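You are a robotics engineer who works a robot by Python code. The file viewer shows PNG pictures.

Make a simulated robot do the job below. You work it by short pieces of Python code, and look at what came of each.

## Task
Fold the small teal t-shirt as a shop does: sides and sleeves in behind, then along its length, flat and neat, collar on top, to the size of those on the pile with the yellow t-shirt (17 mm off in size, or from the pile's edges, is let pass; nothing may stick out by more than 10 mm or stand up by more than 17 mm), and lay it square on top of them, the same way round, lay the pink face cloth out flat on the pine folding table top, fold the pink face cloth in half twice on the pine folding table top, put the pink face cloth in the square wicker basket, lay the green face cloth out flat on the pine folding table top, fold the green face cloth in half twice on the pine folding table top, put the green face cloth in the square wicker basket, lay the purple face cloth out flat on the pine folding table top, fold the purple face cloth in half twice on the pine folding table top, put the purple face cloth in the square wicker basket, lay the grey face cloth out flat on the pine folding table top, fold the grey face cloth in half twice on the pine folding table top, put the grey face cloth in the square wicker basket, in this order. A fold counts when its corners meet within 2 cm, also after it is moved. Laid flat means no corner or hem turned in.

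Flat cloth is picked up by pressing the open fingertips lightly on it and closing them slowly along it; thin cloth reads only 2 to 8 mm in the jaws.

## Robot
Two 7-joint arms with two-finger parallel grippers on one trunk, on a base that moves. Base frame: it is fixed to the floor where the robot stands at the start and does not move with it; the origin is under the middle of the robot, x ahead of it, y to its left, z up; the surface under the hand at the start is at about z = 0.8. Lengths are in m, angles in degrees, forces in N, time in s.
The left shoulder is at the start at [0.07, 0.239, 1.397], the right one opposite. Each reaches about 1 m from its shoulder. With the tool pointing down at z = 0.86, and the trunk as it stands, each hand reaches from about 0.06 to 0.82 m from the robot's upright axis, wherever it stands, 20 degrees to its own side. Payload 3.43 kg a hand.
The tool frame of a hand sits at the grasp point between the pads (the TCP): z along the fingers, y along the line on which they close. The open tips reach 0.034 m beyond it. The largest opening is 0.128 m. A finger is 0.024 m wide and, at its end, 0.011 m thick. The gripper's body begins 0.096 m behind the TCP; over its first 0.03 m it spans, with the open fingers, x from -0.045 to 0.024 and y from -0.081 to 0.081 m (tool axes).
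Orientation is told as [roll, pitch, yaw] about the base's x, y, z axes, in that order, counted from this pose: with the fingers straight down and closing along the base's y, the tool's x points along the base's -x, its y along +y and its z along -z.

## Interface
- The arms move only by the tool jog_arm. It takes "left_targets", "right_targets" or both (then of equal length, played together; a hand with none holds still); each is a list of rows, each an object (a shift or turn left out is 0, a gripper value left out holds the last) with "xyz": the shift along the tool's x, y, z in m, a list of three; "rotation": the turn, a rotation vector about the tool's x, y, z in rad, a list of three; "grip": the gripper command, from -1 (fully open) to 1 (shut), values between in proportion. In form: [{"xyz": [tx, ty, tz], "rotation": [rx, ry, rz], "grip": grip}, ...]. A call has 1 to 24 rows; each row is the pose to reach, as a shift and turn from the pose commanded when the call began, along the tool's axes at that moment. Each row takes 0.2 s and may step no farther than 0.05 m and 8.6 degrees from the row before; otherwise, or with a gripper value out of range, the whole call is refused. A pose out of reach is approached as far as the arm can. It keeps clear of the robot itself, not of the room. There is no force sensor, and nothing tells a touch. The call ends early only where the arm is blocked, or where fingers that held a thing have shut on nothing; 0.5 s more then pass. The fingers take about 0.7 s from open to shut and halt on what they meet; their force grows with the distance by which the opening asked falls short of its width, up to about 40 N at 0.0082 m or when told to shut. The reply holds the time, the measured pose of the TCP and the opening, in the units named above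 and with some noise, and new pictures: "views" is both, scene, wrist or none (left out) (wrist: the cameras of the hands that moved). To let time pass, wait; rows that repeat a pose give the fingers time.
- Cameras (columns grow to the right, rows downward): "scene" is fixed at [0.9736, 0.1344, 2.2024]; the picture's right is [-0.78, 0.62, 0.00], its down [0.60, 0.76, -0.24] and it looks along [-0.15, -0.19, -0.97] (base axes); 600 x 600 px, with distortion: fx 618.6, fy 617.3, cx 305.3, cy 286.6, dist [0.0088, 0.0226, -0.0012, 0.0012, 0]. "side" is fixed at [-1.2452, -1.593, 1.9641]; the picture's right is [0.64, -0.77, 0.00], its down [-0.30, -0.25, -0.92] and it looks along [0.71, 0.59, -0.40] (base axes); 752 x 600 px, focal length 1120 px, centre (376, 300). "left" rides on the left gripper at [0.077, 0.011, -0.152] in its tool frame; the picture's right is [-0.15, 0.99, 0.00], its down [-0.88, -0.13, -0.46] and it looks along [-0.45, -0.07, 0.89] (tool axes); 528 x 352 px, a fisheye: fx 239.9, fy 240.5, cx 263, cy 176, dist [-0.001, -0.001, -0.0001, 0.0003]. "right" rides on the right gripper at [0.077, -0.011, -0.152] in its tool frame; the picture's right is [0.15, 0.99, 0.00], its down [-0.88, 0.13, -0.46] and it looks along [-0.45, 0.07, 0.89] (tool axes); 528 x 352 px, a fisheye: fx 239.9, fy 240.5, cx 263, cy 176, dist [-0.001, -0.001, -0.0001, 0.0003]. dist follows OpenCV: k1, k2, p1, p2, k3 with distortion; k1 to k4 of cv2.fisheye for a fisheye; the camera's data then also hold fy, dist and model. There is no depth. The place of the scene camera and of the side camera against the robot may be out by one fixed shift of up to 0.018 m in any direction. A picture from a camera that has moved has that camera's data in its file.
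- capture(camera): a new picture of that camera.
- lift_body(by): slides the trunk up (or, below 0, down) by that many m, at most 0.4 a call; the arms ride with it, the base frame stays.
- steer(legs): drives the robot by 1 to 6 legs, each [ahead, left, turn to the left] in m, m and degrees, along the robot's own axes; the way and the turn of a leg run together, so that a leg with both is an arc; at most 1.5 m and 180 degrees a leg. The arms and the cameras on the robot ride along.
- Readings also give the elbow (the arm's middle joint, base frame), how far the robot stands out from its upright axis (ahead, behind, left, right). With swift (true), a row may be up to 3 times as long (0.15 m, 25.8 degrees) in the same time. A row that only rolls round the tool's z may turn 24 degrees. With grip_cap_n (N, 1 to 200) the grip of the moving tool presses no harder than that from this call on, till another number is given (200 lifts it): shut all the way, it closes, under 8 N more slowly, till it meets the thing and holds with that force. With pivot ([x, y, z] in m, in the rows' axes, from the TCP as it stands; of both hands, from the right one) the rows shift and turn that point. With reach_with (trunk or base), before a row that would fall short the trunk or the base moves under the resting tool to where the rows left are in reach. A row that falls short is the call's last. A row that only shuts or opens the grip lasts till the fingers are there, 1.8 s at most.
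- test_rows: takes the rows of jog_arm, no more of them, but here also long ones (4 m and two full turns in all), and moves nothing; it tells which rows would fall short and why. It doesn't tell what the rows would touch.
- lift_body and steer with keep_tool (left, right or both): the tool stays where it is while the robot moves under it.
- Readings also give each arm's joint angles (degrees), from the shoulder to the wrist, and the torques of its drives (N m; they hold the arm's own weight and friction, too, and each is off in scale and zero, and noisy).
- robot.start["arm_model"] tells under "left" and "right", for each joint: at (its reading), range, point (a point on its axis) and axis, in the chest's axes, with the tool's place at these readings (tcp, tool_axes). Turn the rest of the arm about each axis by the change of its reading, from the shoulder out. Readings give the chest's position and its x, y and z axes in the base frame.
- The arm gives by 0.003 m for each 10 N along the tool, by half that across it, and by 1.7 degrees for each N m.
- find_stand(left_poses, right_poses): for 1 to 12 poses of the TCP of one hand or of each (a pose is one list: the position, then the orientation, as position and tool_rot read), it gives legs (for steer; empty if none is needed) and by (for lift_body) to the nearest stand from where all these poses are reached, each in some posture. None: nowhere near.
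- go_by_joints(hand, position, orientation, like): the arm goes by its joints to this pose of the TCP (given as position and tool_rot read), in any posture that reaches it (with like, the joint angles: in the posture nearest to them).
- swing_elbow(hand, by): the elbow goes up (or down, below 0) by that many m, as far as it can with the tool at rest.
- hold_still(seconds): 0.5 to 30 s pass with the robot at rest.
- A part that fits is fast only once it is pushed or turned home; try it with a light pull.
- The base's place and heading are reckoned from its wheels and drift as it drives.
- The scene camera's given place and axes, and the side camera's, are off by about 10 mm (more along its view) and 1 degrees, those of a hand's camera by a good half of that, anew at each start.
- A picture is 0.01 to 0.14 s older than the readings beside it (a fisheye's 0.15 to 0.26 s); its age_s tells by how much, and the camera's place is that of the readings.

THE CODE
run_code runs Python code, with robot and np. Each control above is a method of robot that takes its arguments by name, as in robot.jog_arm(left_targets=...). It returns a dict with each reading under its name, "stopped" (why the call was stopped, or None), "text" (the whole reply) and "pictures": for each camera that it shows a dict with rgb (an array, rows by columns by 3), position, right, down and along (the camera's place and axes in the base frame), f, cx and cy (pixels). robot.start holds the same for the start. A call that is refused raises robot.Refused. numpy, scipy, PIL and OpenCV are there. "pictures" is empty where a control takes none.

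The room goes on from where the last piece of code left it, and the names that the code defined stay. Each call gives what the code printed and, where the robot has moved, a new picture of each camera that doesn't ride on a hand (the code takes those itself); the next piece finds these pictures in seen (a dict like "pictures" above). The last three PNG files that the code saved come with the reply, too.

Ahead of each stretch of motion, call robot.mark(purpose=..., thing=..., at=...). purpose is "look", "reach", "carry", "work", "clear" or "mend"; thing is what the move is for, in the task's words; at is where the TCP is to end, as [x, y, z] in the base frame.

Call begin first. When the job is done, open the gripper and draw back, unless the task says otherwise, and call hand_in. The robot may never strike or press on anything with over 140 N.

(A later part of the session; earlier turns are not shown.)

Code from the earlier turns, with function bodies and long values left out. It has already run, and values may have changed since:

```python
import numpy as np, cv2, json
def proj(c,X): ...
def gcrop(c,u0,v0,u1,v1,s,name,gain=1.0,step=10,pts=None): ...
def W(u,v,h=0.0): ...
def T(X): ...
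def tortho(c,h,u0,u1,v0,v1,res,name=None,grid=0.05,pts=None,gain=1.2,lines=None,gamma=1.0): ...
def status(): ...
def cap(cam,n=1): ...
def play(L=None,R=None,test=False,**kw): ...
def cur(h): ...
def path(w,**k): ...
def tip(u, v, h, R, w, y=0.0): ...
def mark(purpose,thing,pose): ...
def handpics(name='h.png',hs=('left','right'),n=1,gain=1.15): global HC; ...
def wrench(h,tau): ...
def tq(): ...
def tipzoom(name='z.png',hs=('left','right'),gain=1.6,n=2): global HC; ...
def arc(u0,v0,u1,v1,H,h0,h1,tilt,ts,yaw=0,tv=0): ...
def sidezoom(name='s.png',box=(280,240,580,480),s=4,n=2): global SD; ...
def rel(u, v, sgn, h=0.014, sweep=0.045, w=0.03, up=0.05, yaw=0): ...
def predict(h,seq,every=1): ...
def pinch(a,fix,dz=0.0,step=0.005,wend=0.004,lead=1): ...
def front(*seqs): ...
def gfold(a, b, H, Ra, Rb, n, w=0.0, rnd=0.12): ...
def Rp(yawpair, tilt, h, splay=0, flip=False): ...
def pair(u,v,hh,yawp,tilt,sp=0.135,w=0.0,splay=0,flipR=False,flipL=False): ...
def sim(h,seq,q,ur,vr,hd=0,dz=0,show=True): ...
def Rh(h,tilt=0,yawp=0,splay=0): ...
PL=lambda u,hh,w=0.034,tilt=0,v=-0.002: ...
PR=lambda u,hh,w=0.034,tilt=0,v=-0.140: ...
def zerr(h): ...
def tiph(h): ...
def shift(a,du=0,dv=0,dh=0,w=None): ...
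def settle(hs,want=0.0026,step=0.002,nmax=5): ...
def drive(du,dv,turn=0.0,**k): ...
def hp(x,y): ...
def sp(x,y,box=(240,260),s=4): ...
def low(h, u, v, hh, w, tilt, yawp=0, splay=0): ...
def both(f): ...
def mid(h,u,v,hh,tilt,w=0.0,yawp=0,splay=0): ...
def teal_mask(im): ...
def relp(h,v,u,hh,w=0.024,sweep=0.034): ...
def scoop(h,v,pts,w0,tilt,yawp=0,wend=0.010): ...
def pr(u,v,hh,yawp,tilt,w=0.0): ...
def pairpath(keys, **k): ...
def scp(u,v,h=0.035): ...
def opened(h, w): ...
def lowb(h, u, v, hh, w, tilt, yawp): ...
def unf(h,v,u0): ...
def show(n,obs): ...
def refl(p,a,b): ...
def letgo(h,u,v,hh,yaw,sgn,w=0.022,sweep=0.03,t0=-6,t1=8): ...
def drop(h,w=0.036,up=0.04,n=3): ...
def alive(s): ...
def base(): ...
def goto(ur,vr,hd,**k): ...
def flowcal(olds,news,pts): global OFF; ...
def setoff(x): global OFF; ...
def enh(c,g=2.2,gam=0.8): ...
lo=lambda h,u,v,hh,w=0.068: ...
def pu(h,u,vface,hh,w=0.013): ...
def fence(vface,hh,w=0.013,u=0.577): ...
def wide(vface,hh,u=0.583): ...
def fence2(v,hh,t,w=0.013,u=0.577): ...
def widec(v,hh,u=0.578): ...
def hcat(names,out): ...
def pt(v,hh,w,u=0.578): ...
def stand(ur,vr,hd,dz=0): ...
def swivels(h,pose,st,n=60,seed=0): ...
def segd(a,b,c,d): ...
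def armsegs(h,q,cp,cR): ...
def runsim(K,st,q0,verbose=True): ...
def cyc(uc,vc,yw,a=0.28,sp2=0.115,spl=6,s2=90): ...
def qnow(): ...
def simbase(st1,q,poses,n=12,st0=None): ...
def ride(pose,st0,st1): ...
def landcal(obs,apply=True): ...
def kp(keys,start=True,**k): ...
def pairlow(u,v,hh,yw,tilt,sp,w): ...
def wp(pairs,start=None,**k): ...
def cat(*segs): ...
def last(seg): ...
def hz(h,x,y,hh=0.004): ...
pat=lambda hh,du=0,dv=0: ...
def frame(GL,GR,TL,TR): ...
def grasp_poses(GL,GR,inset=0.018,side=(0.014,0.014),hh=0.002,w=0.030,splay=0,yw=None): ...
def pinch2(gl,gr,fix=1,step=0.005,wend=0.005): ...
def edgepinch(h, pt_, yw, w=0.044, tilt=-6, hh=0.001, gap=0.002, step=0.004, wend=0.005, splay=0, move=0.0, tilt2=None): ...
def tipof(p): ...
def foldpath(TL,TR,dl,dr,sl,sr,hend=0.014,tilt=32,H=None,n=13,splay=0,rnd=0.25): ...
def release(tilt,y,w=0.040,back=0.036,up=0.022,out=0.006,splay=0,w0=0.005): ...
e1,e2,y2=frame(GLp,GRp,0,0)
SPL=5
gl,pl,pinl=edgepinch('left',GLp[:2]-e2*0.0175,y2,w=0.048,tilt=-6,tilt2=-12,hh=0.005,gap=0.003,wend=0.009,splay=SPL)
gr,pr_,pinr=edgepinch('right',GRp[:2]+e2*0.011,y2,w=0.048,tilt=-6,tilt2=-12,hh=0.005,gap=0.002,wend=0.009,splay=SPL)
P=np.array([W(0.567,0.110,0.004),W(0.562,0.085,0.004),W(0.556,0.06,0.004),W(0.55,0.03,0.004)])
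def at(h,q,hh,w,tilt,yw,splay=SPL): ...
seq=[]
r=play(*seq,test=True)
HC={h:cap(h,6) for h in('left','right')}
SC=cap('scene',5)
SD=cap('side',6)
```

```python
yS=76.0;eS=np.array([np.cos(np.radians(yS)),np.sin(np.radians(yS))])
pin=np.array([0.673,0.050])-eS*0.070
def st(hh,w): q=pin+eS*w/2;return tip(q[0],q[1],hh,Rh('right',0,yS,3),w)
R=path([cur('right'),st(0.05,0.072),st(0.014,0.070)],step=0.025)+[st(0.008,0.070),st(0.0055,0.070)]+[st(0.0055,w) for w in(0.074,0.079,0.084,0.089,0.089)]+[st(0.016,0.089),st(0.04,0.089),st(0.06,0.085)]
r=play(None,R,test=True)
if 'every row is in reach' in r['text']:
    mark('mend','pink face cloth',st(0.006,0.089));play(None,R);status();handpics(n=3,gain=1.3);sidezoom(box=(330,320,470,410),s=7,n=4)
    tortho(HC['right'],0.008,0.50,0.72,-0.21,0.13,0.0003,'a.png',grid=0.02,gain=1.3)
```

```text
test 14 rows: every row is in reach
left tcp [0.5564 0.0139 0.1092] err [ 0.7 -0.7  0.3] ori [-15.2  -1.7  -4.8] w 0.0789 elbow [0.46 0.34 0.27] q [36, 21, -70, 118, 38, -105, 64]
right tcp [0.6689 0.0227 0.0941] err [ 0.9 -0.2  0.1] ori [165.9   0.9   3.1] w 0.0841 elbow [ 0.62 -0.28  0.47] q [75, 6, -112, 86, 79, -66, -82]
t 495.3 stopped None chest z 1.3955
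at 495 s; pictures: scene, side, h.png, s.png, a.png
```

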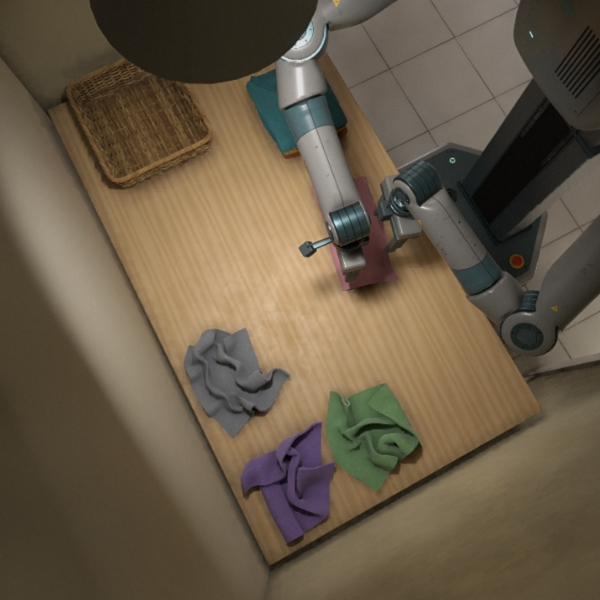

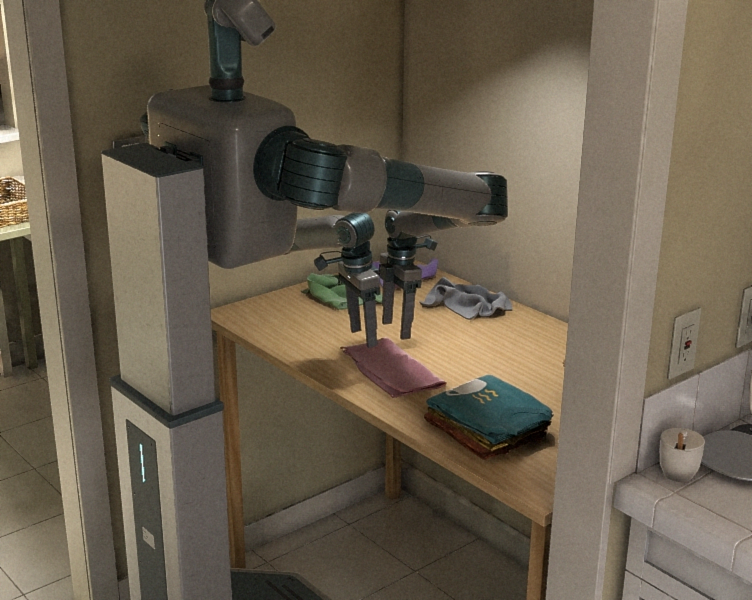

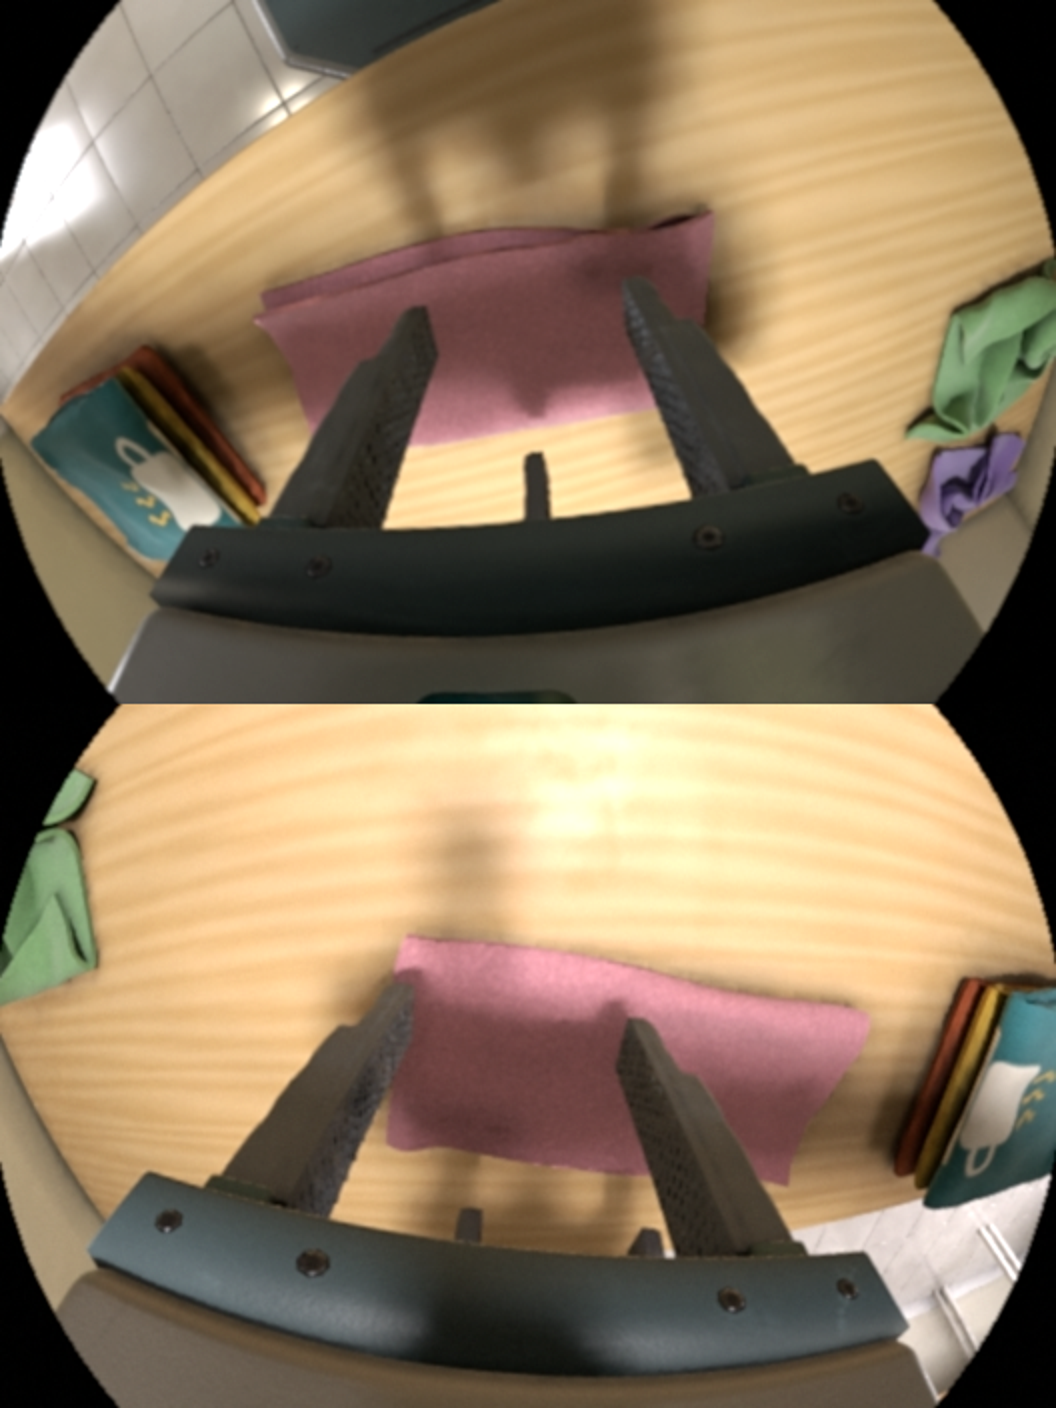

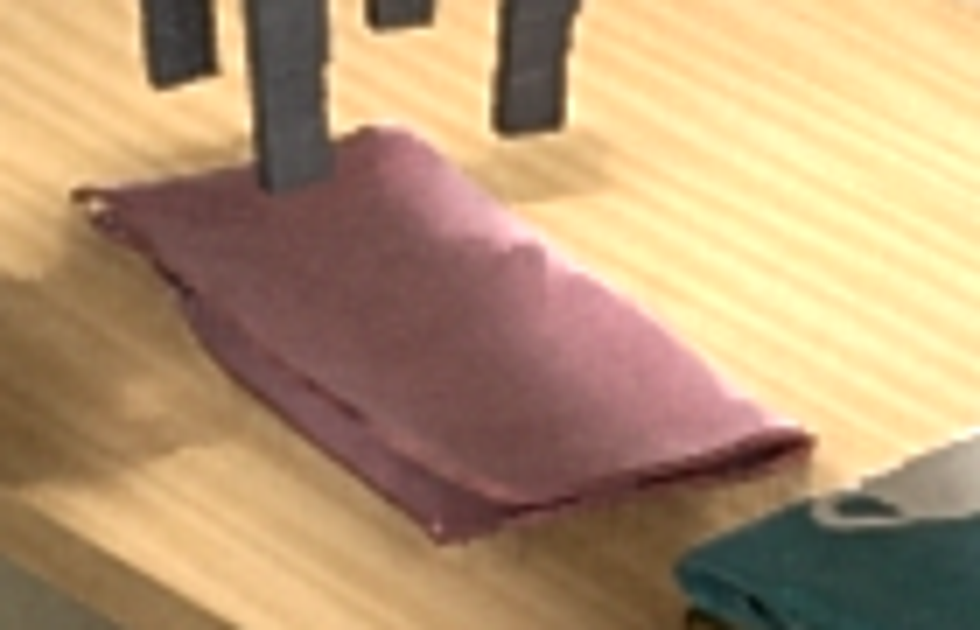

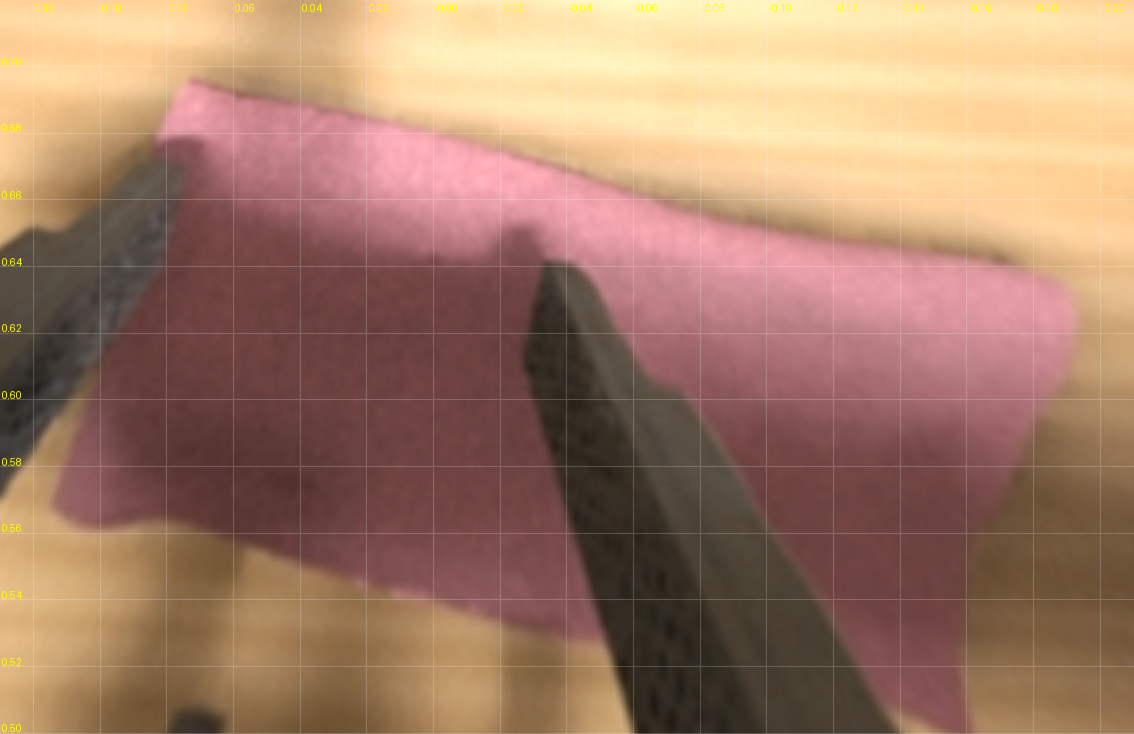

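```python
B7=(330,320)
tl_=show('top NL',[(HC['left'],hp(712,213)),(SD,sp(72,196,B7,7))])
tr_=show('top NR',[(HC['left'],hp(255,320)),(HC['right'],hp(788,1184))])
br_=show('bot NR',[(HC['left'],hp(262,296)),(SD,sp(440,545,B7,7))])
fl_=hz('right',407,936,0.006);fr_=show('foldR',[(HC['right'],hp(866,1012)),(SD,sp(816,440,B7,7))]);print(fl_)
gcrop(HC['left'],310,90,370,140,14,'b.png',2.0,10)
```

```text
top NL [0.5722 0.1165 0.0078] [0.0021 0.0021]
top NR [ 0.5193 -0.1466  0.0253] [0.0017 0.0017]
bot NR [ 0.5114 -0.1474  0.0015] [0.0015 0.0015]
foldR [ 0.6381 -0.1842  0.011 ] [0.0002 0.0002]
[0.69510771 0.07348948 0.006     ]
at 495 s; pictures: b.png
```

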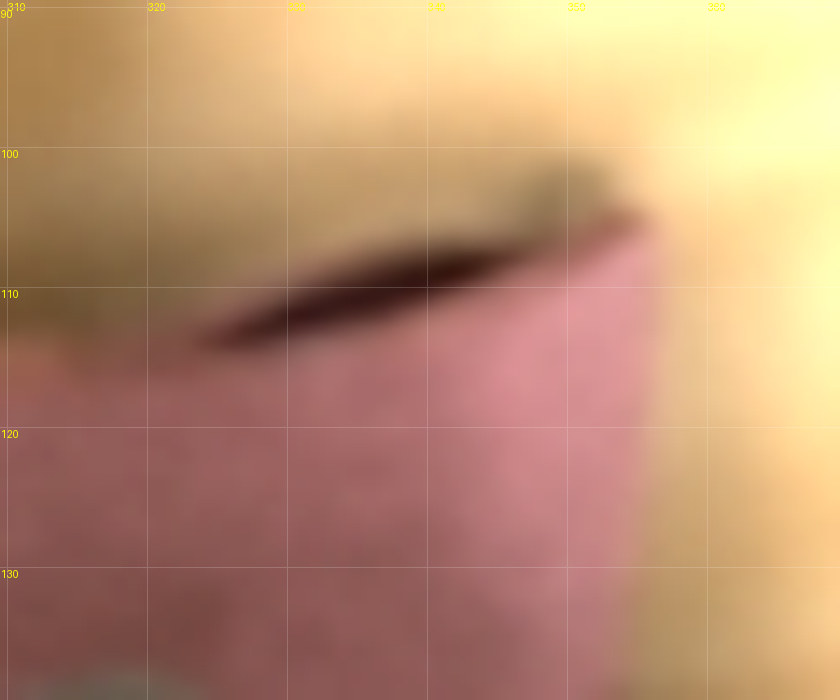

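```python
yM=76.0;eM=np.array([np.cos(np.radians(yM)),np.sin(np.radians(yM))])
def midpinch(h,c,yw,w=0.076,hh=0.005,step=0.006,drift=0.002,splay=5):
    e=np.array([np.cos(np.radians(yw)),np.sin(np.radians(yw))]);c=np.array(c,float)
    ws=list(np.arange(w-step,0.0135,-step))+[0.0,0.0]
    return at(h,c,hh,w,0,yw,splay),[at(h,c+e*drift*(i+1),hh,x,0,yw,splay) for i,x in enumerate(ws)]
gl,pl=midpinch('left',(0.556,-0.0265),yM);gr,pr_=midpinch('right',(0.652,-0.054),yM)
s1=wp([(shift(gl,dh=0.045),shift(gr,dh=0.045)),(shift(gl,dh=0.012),shift(gr,dh=0.012))],step=0.025);s1=cat(s1,[[shift(gl,dh=0.003),gl],[shift(gr,dh=0.003),gr]])
L,R=cat(s1,[pl,pr_]);r=play(L,R,test=True)
if 'every row is in reach' in r['text']:
    mark('reach','pink face cloth',gl);play(L,R);status();print([(round(tiph(h),4),round(zerr(h),4)) for h in('left','right')]);handpics(n=2,gain=1.3);sidezoom(box=(330,320,470,410),s=7,n=4)
```

```text
test 20 rows: every row is in reach
left tcp [ 0.5592 -0.0064  0.0427] err [ 0.3 -3.9  3.8] ori [-14.1  -1.7  -4.9] w 0.0087 elbow [0.44 0.32 0.25] q [32, 19, -72, 109, 32, -96, 62]
right tcp [ 0.661  -0.0335  0.0418] err [ 0.3 -2.   2.9] ori [166.1   1.1   5.2] w 0.0087 elbow [ 0.61 -0.32  0.45] q [71, 11, -115, 84, 78, -61, -88]
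t 500.1 stopped None chest z 1.3956
[(0.0088, 0.0038), (0.0079, 0.0029)]
at 500 s; pictures: scene, side, h.png, s.png
```

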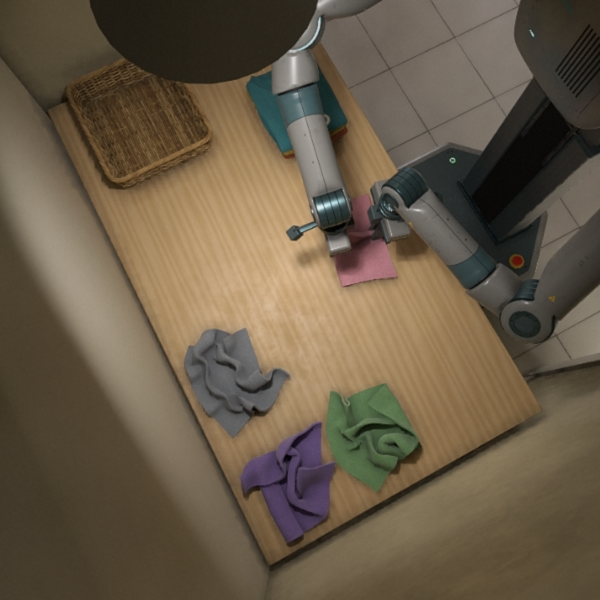

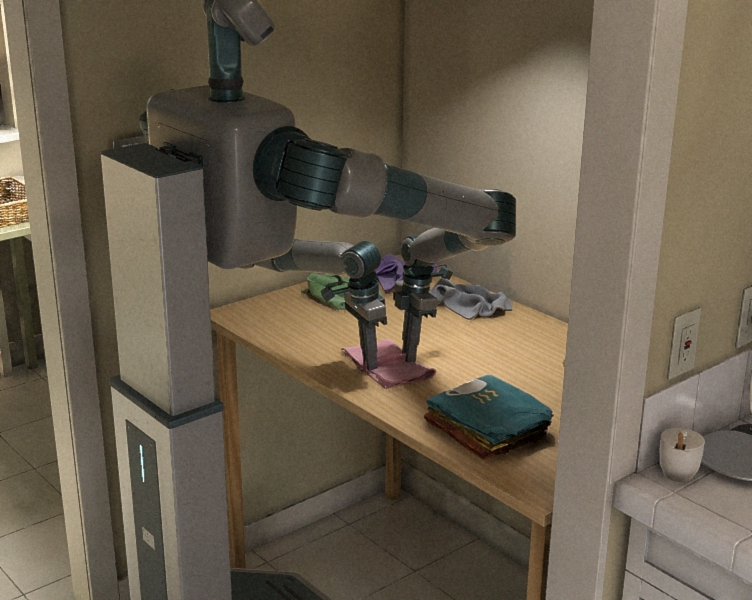

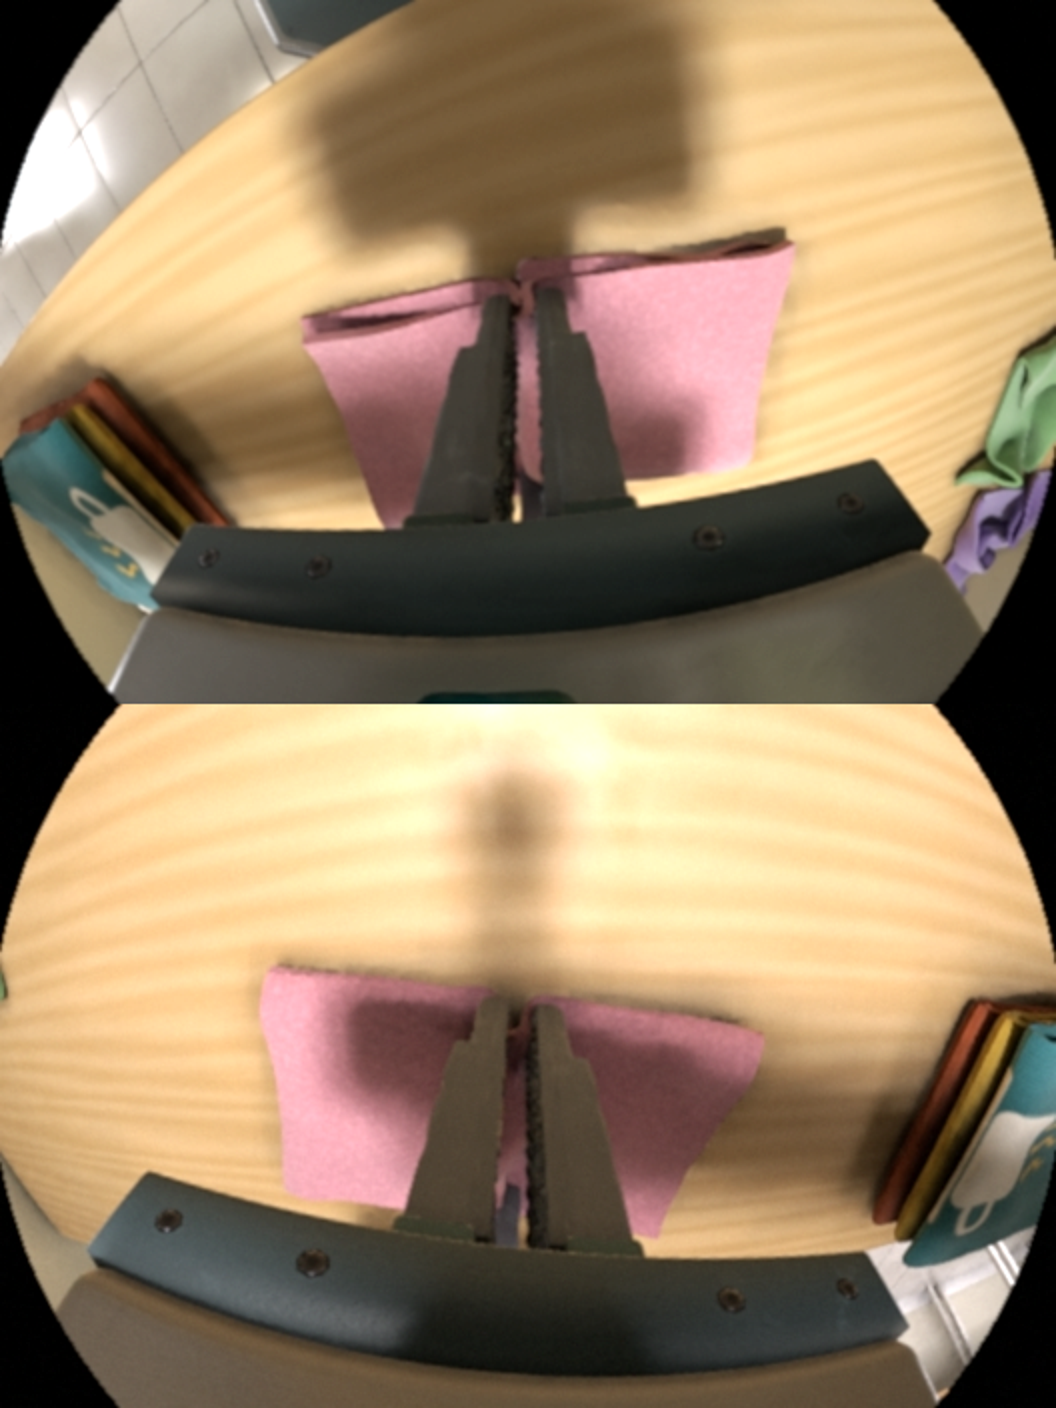

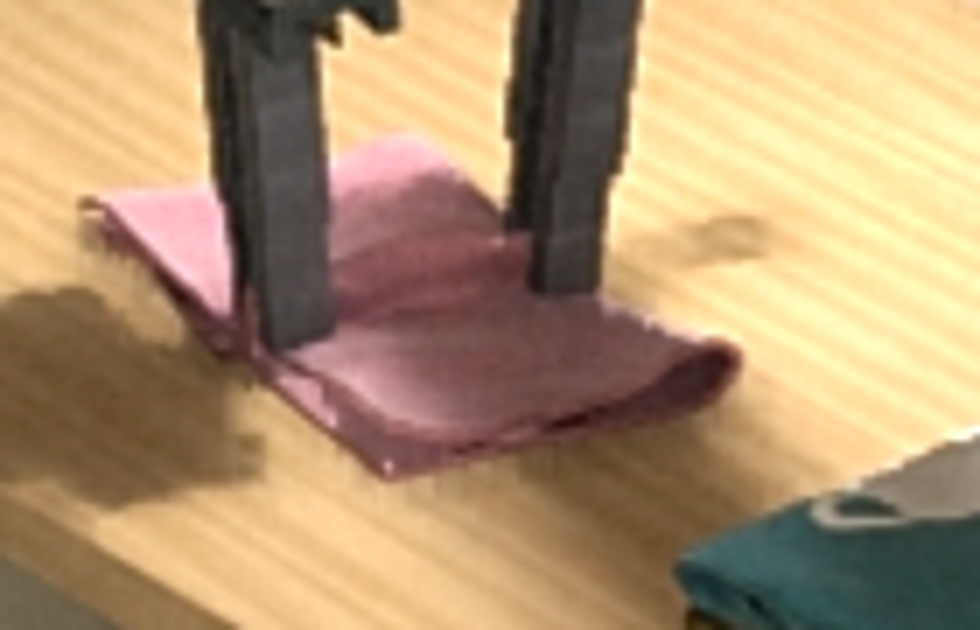

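```python
cl=tipof(cur('left'))[:2];cr=tipof(cur('right'))[:2]
def pp(d,hh,tilt,w=0.0,yw=None,splay=5): return at('left',cl+eM*d,hh,w,tilt,yM,splay),at('right',cr+eM*d,hh,w,tilt,yM,splay)
L,R=wp([pp(0,0.03,0),pp(-0.02,0.10,0),pp(-0.035,0.125,-3)],step=0.025)
r=play(L,R,test=True)
if 'every row is in reach' in r['text']:
    mark('work','pink face cloth',L[-1]);play(L,R);status();handpics(n=2,gain=1.3);sidezoom(box=(340,300,450,400),s=9,n=5)
```

```text
test 7 rows: every row is in reach
left tcp [ 0.5517 -0.0354  0.1591] err [ 0.8 -0.7  0.3] ori [-13.7  -4.1  -4. ] w 0.0081 elbow [0.52 0.31 0.31] q [46, 17, -77, 120, 47, -104, 77]
right tcp [ 0.6536 -0.0632  0.1581] err [ 1.   0.4 -0.7] ori [165.9  -1.8   5.7] w 0.0087 elbow [ 0.62 -0.36  0.53] q [82, 17, -112, 100, 83, -70, -82]
t 502.8 stopped None chest z 1.3961
at 504 s; pictures: scene, side, h.png, s.png
```

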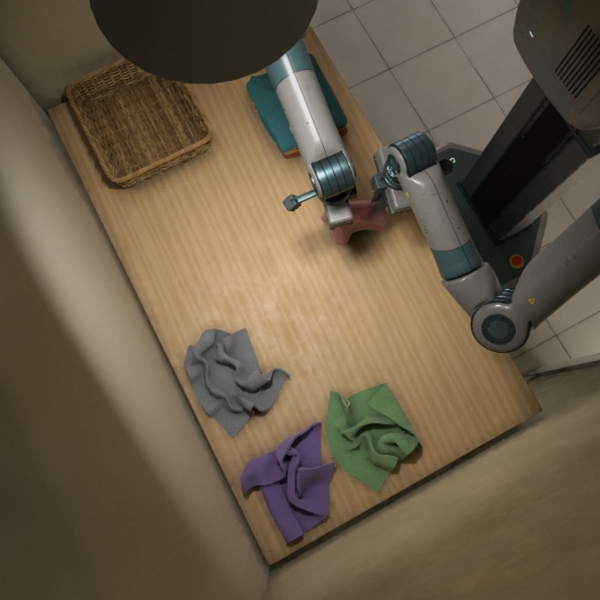

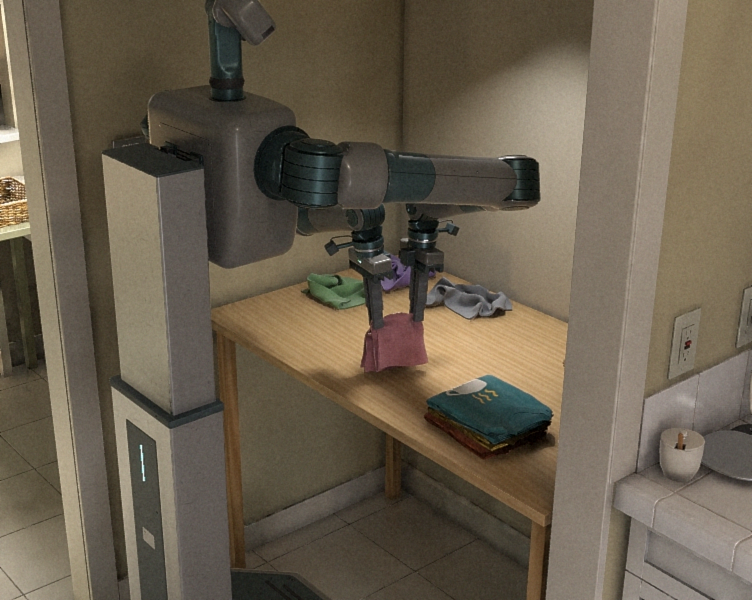

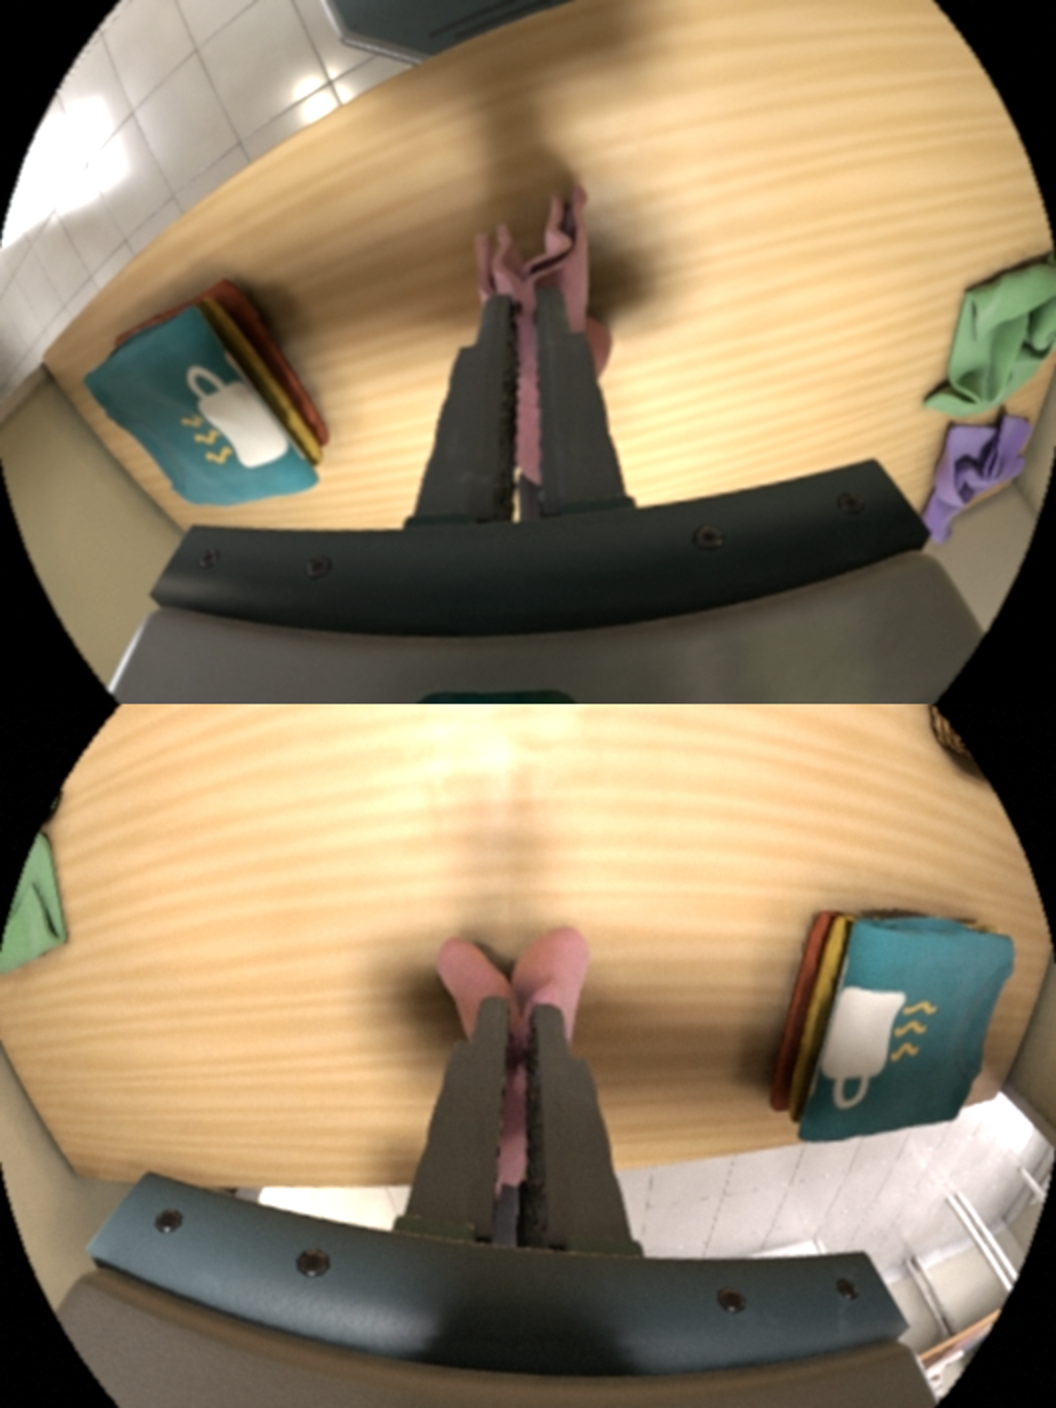

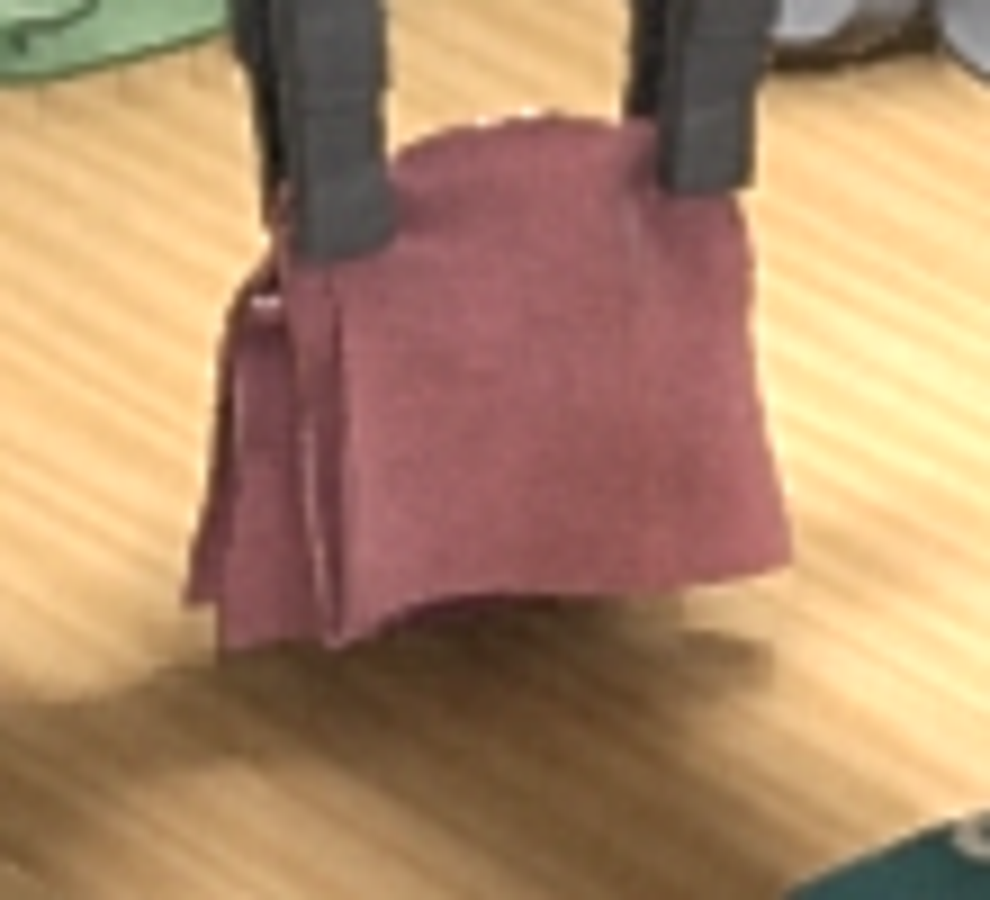

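```python
B9=(340,300);cs=[]
for n,a,b in [('+v outer',(580,187),(185,605)),('+v inner',(557,197),(222,654)),('-v inner',(503,226),(330,650)),('-v outer',(480,235),(343,640))]:
    cs.append(show(n,[(HC['left'],hp(*a)),(SD,sp(*b,B9,9))]))
cs.append(show('-v fold',[(HC['right'],hp(575,927)),(SD,sp(790,568,B9,9))]))
cs.append(show('+v fold',[(HC['right'],hp(448,938)),(HC['left'],hp(608,345))]))
eN=np.array([-eM[1],eM[0]]);o=tipof(cur('left'))
for c in cs: d=c-o;print('along',round(d[:2]@eM,4),'across',round(d[:2]@eN,4),'down',round(-d[2],4))
```

```text
+v outer [ 0.5382 -0.0011  0.0119] [0.0012 0.0012]
+v inner [ 0.54   -0.0161  0.0035] [0.0026 0.0026]
-v inner [ 0.5431 -0.0529  0.0176] [0.0009 0.0009]
-v outer [ 0.5391 -0.065   0.027 ] [0.0025 0.0025]
-v fold [ 0.6561 -0.1027  0.0236] [0.0012 0.0012]
+v fold [ 0.6533 -0.024   0.0069] [0.0031 0.0031]
along 0.0314 across 0.0234 down 0.1131
along 0.0172 across 0.018 down 0.1215
along -0.0178 across 0.0062 down 0.1074
along -0.0304 across 0.0071 down 0.098
along -0.0387 across -0.1156 down 0.1014
along 0.037 across -0.0938 down 0.1181
at 504 s; pictures: none, as the robot has not moved
```

```python
def pq(d,n,hh,tilt,w=0.0,splay=5): return at('left',cl+eM*d+eN*n,hh,w,tilt,yM,splay),at('right',cr+eM*d+eN*n,hh,w,tilt,yM,splay)
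keys=[pq(-0.005,0.008,0.122,-8),pq(0.035,0.024,0.104,-12),pq(0.075,0.026,0.062,-16),pq(0.112,0.026,0.026,-18),pq(0.128,0.026,0.017,-20)]
L,R=wp(keys,step=0.016);print(len(L))
for h,s in(('left',L),('right',R)): E=predict(h,s)
r=play(L,R,test=True)
```

```text
15
left elbow v range 0.32 0.5 h min 0.31 end [0.39 0.5  0.34] q [33, 46, -70, 112, 57, -64, 46] res 0.0
right elbow v range -0.35 -0.07 h min 0.43 end [ 0.55 -0.07  0.43] q [65, -23, -116, 36, 90, -83, -101] res 0.0001
test 15 rows: every row is in reach
at 504 s; pictures: scene, side
```

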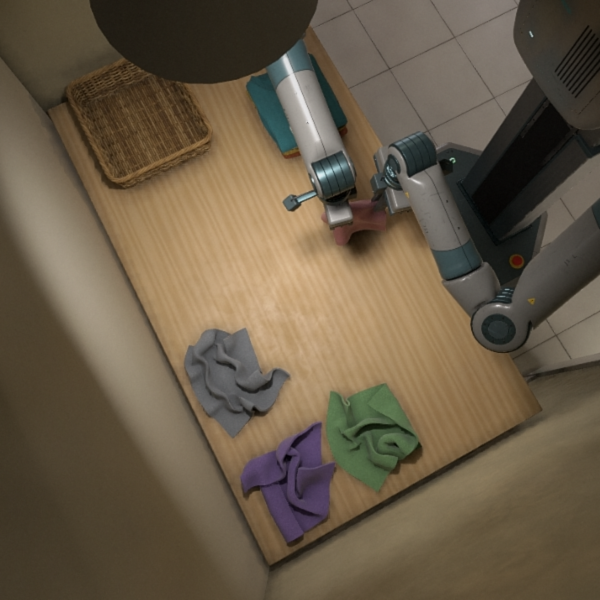

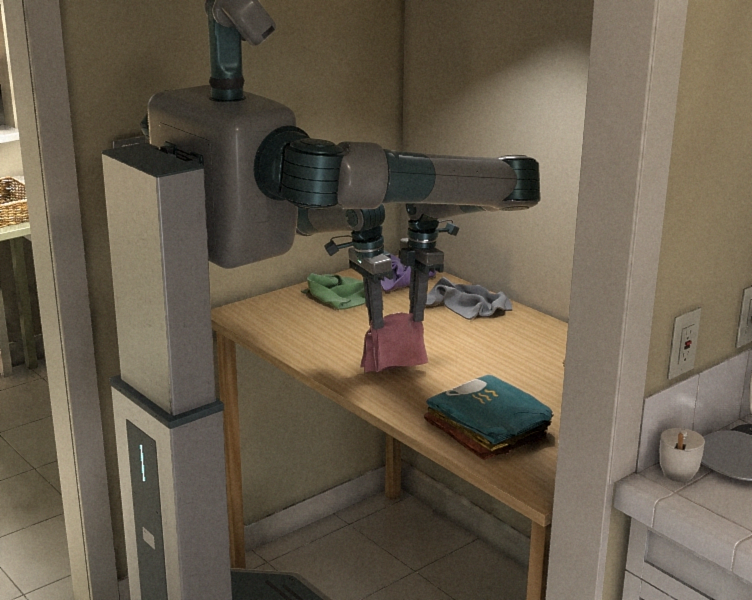

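```python
D0=-0.095;N0=-0.045
keys=[pq(-0.06,-0.02,0.145,0),pq(-0.062+D0,N0,0.145,0),pq(-0.030+D0,N0,0.126,-5),pq(-0.005+D0,N0+0.008,0.120,-8),pq(0.035+D0,N0+0.024,0.104,-12),pq(0.075+D0,N0+0.026,0.062,-16),pq(0.112+D0,N0+0.026,0.026,-18),pq(0.128+D0,N0+0.026,0.017,-20)]
sA=wp(keys[:3],step=0.03);sB=wp(keys[3:],start=last(sA),step=0.016)
L,R=cat(sA,sB);print(len(L))
Es=[predict(h,s) for h,s in(('left',L),('right',R))]
r=play(L,R,test=True)
if 'every row is in reach' in r['text'] and Es[0][:,1].max()<0.462:
    mark('work','pink face cloth',L[-1]);play(L,R);status();handpics(n=2,gain=1.3);sidezoom(box=(350,320,460,410),s=9,n=5)
```

```text
21
left elbow v range 0.19 0.42 h min 0.29 end [0.44 0.42 0.3 ] q [36, 33, -71, 107, 52, -70, 53] res 0.0001
right elbow v range -0.47 -0.18 h min 0.44 end [ 0.6  -0.18  0.44] q [70, -8, -117, 56, 88, -80, -96] res 0.0001
test 21 rows: every row is in reach
left tcp [0.5894 0.0366 0.0497] err [1.2 0.4 0.9] ori [-13.  -21.   -0.2] w 0.0081 elbow [0.46 0.43 0.33] q [42, 34, -80, 108, 54, -64, 58]
right tcp [0.6905 0.0081 0.0495] err [0.6 0.9 0.7] ori [163.5 -18.   10.1] w 0.0084 elbow [ 0.6  -0.18  0.44] q [70, -7, -116, 58, 88, -80, -95]
t 509.0 stopped None chest z 1.3965
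at 509 s; pictures: scene, side, h.png, s.png
```

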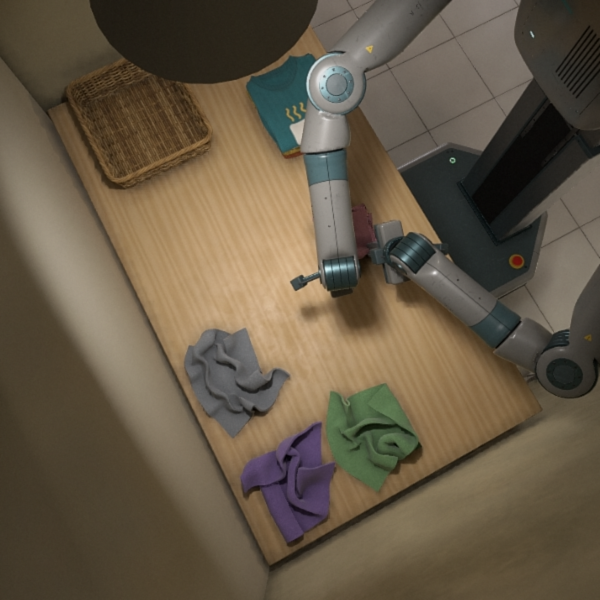

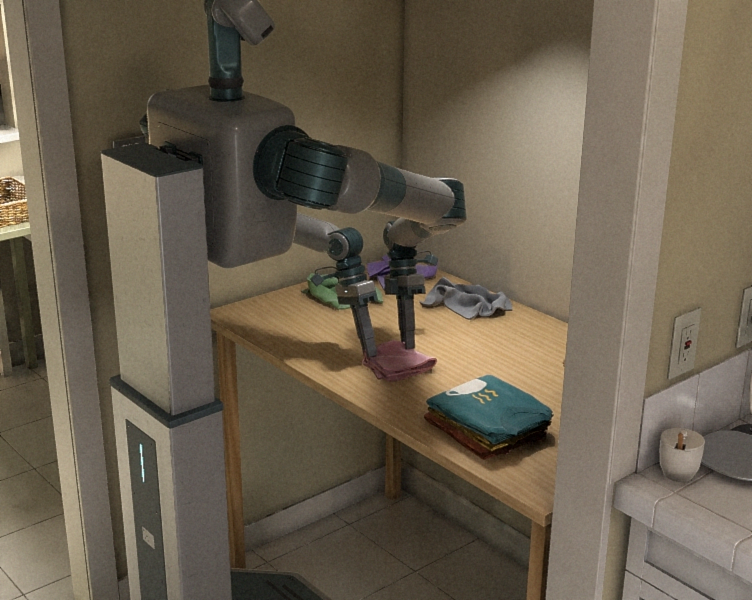

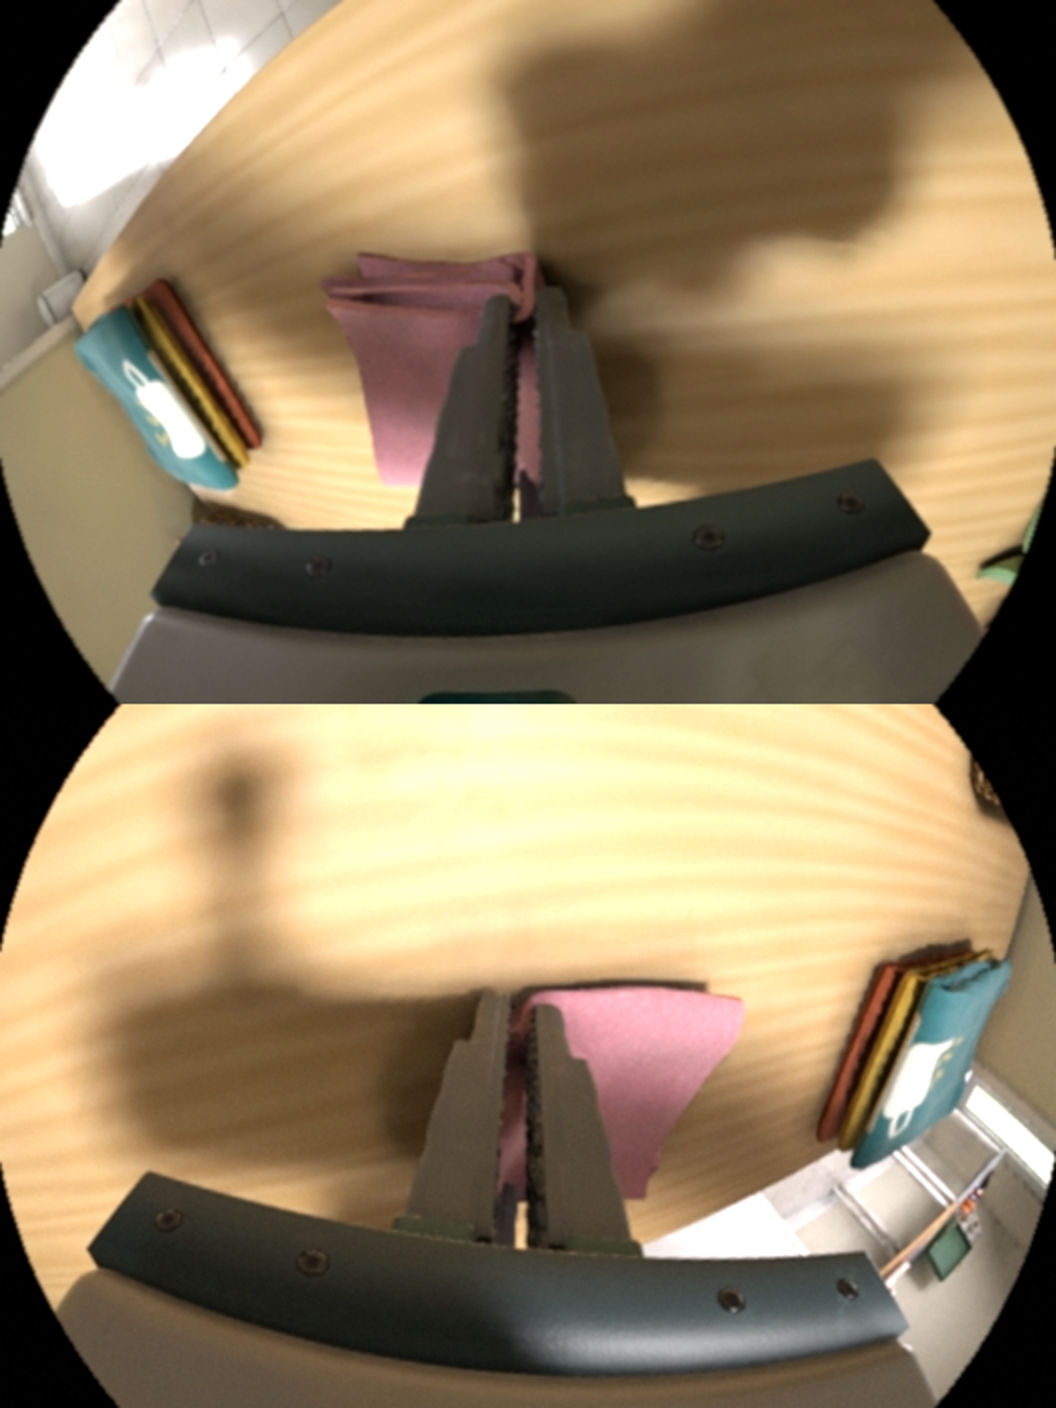

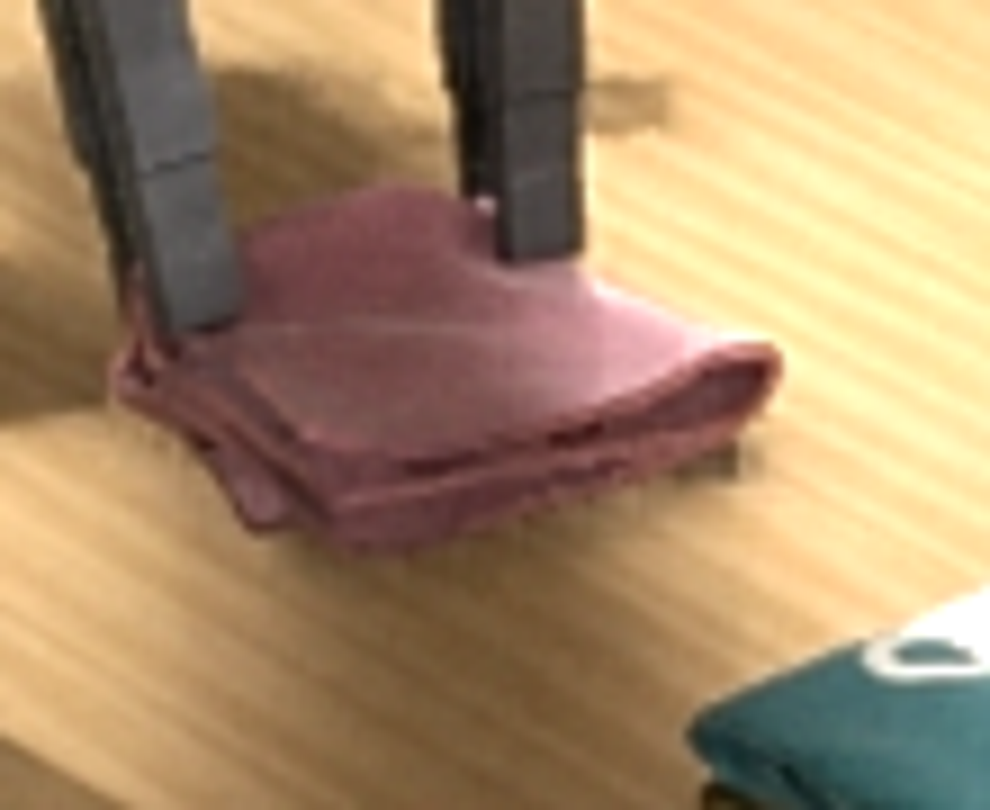

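```python
HC={h:cap(h,8) for h in('left','right')};SD=cap('side',12);SC=cap('scene',6)
gcrop(HC['left'],150,112,230,172,13,'b.png',2.0,10);gcrop(SD,365,355,440,390,14,'s.png',1.9,5)
tortho(SC,0.008,0.50,0.72,-0.16,0.08,0.00025,'a.png',grid=0.02,gain=2.0)
```

```text
at 509 s; pictures: b.png, s.png, a.png
```

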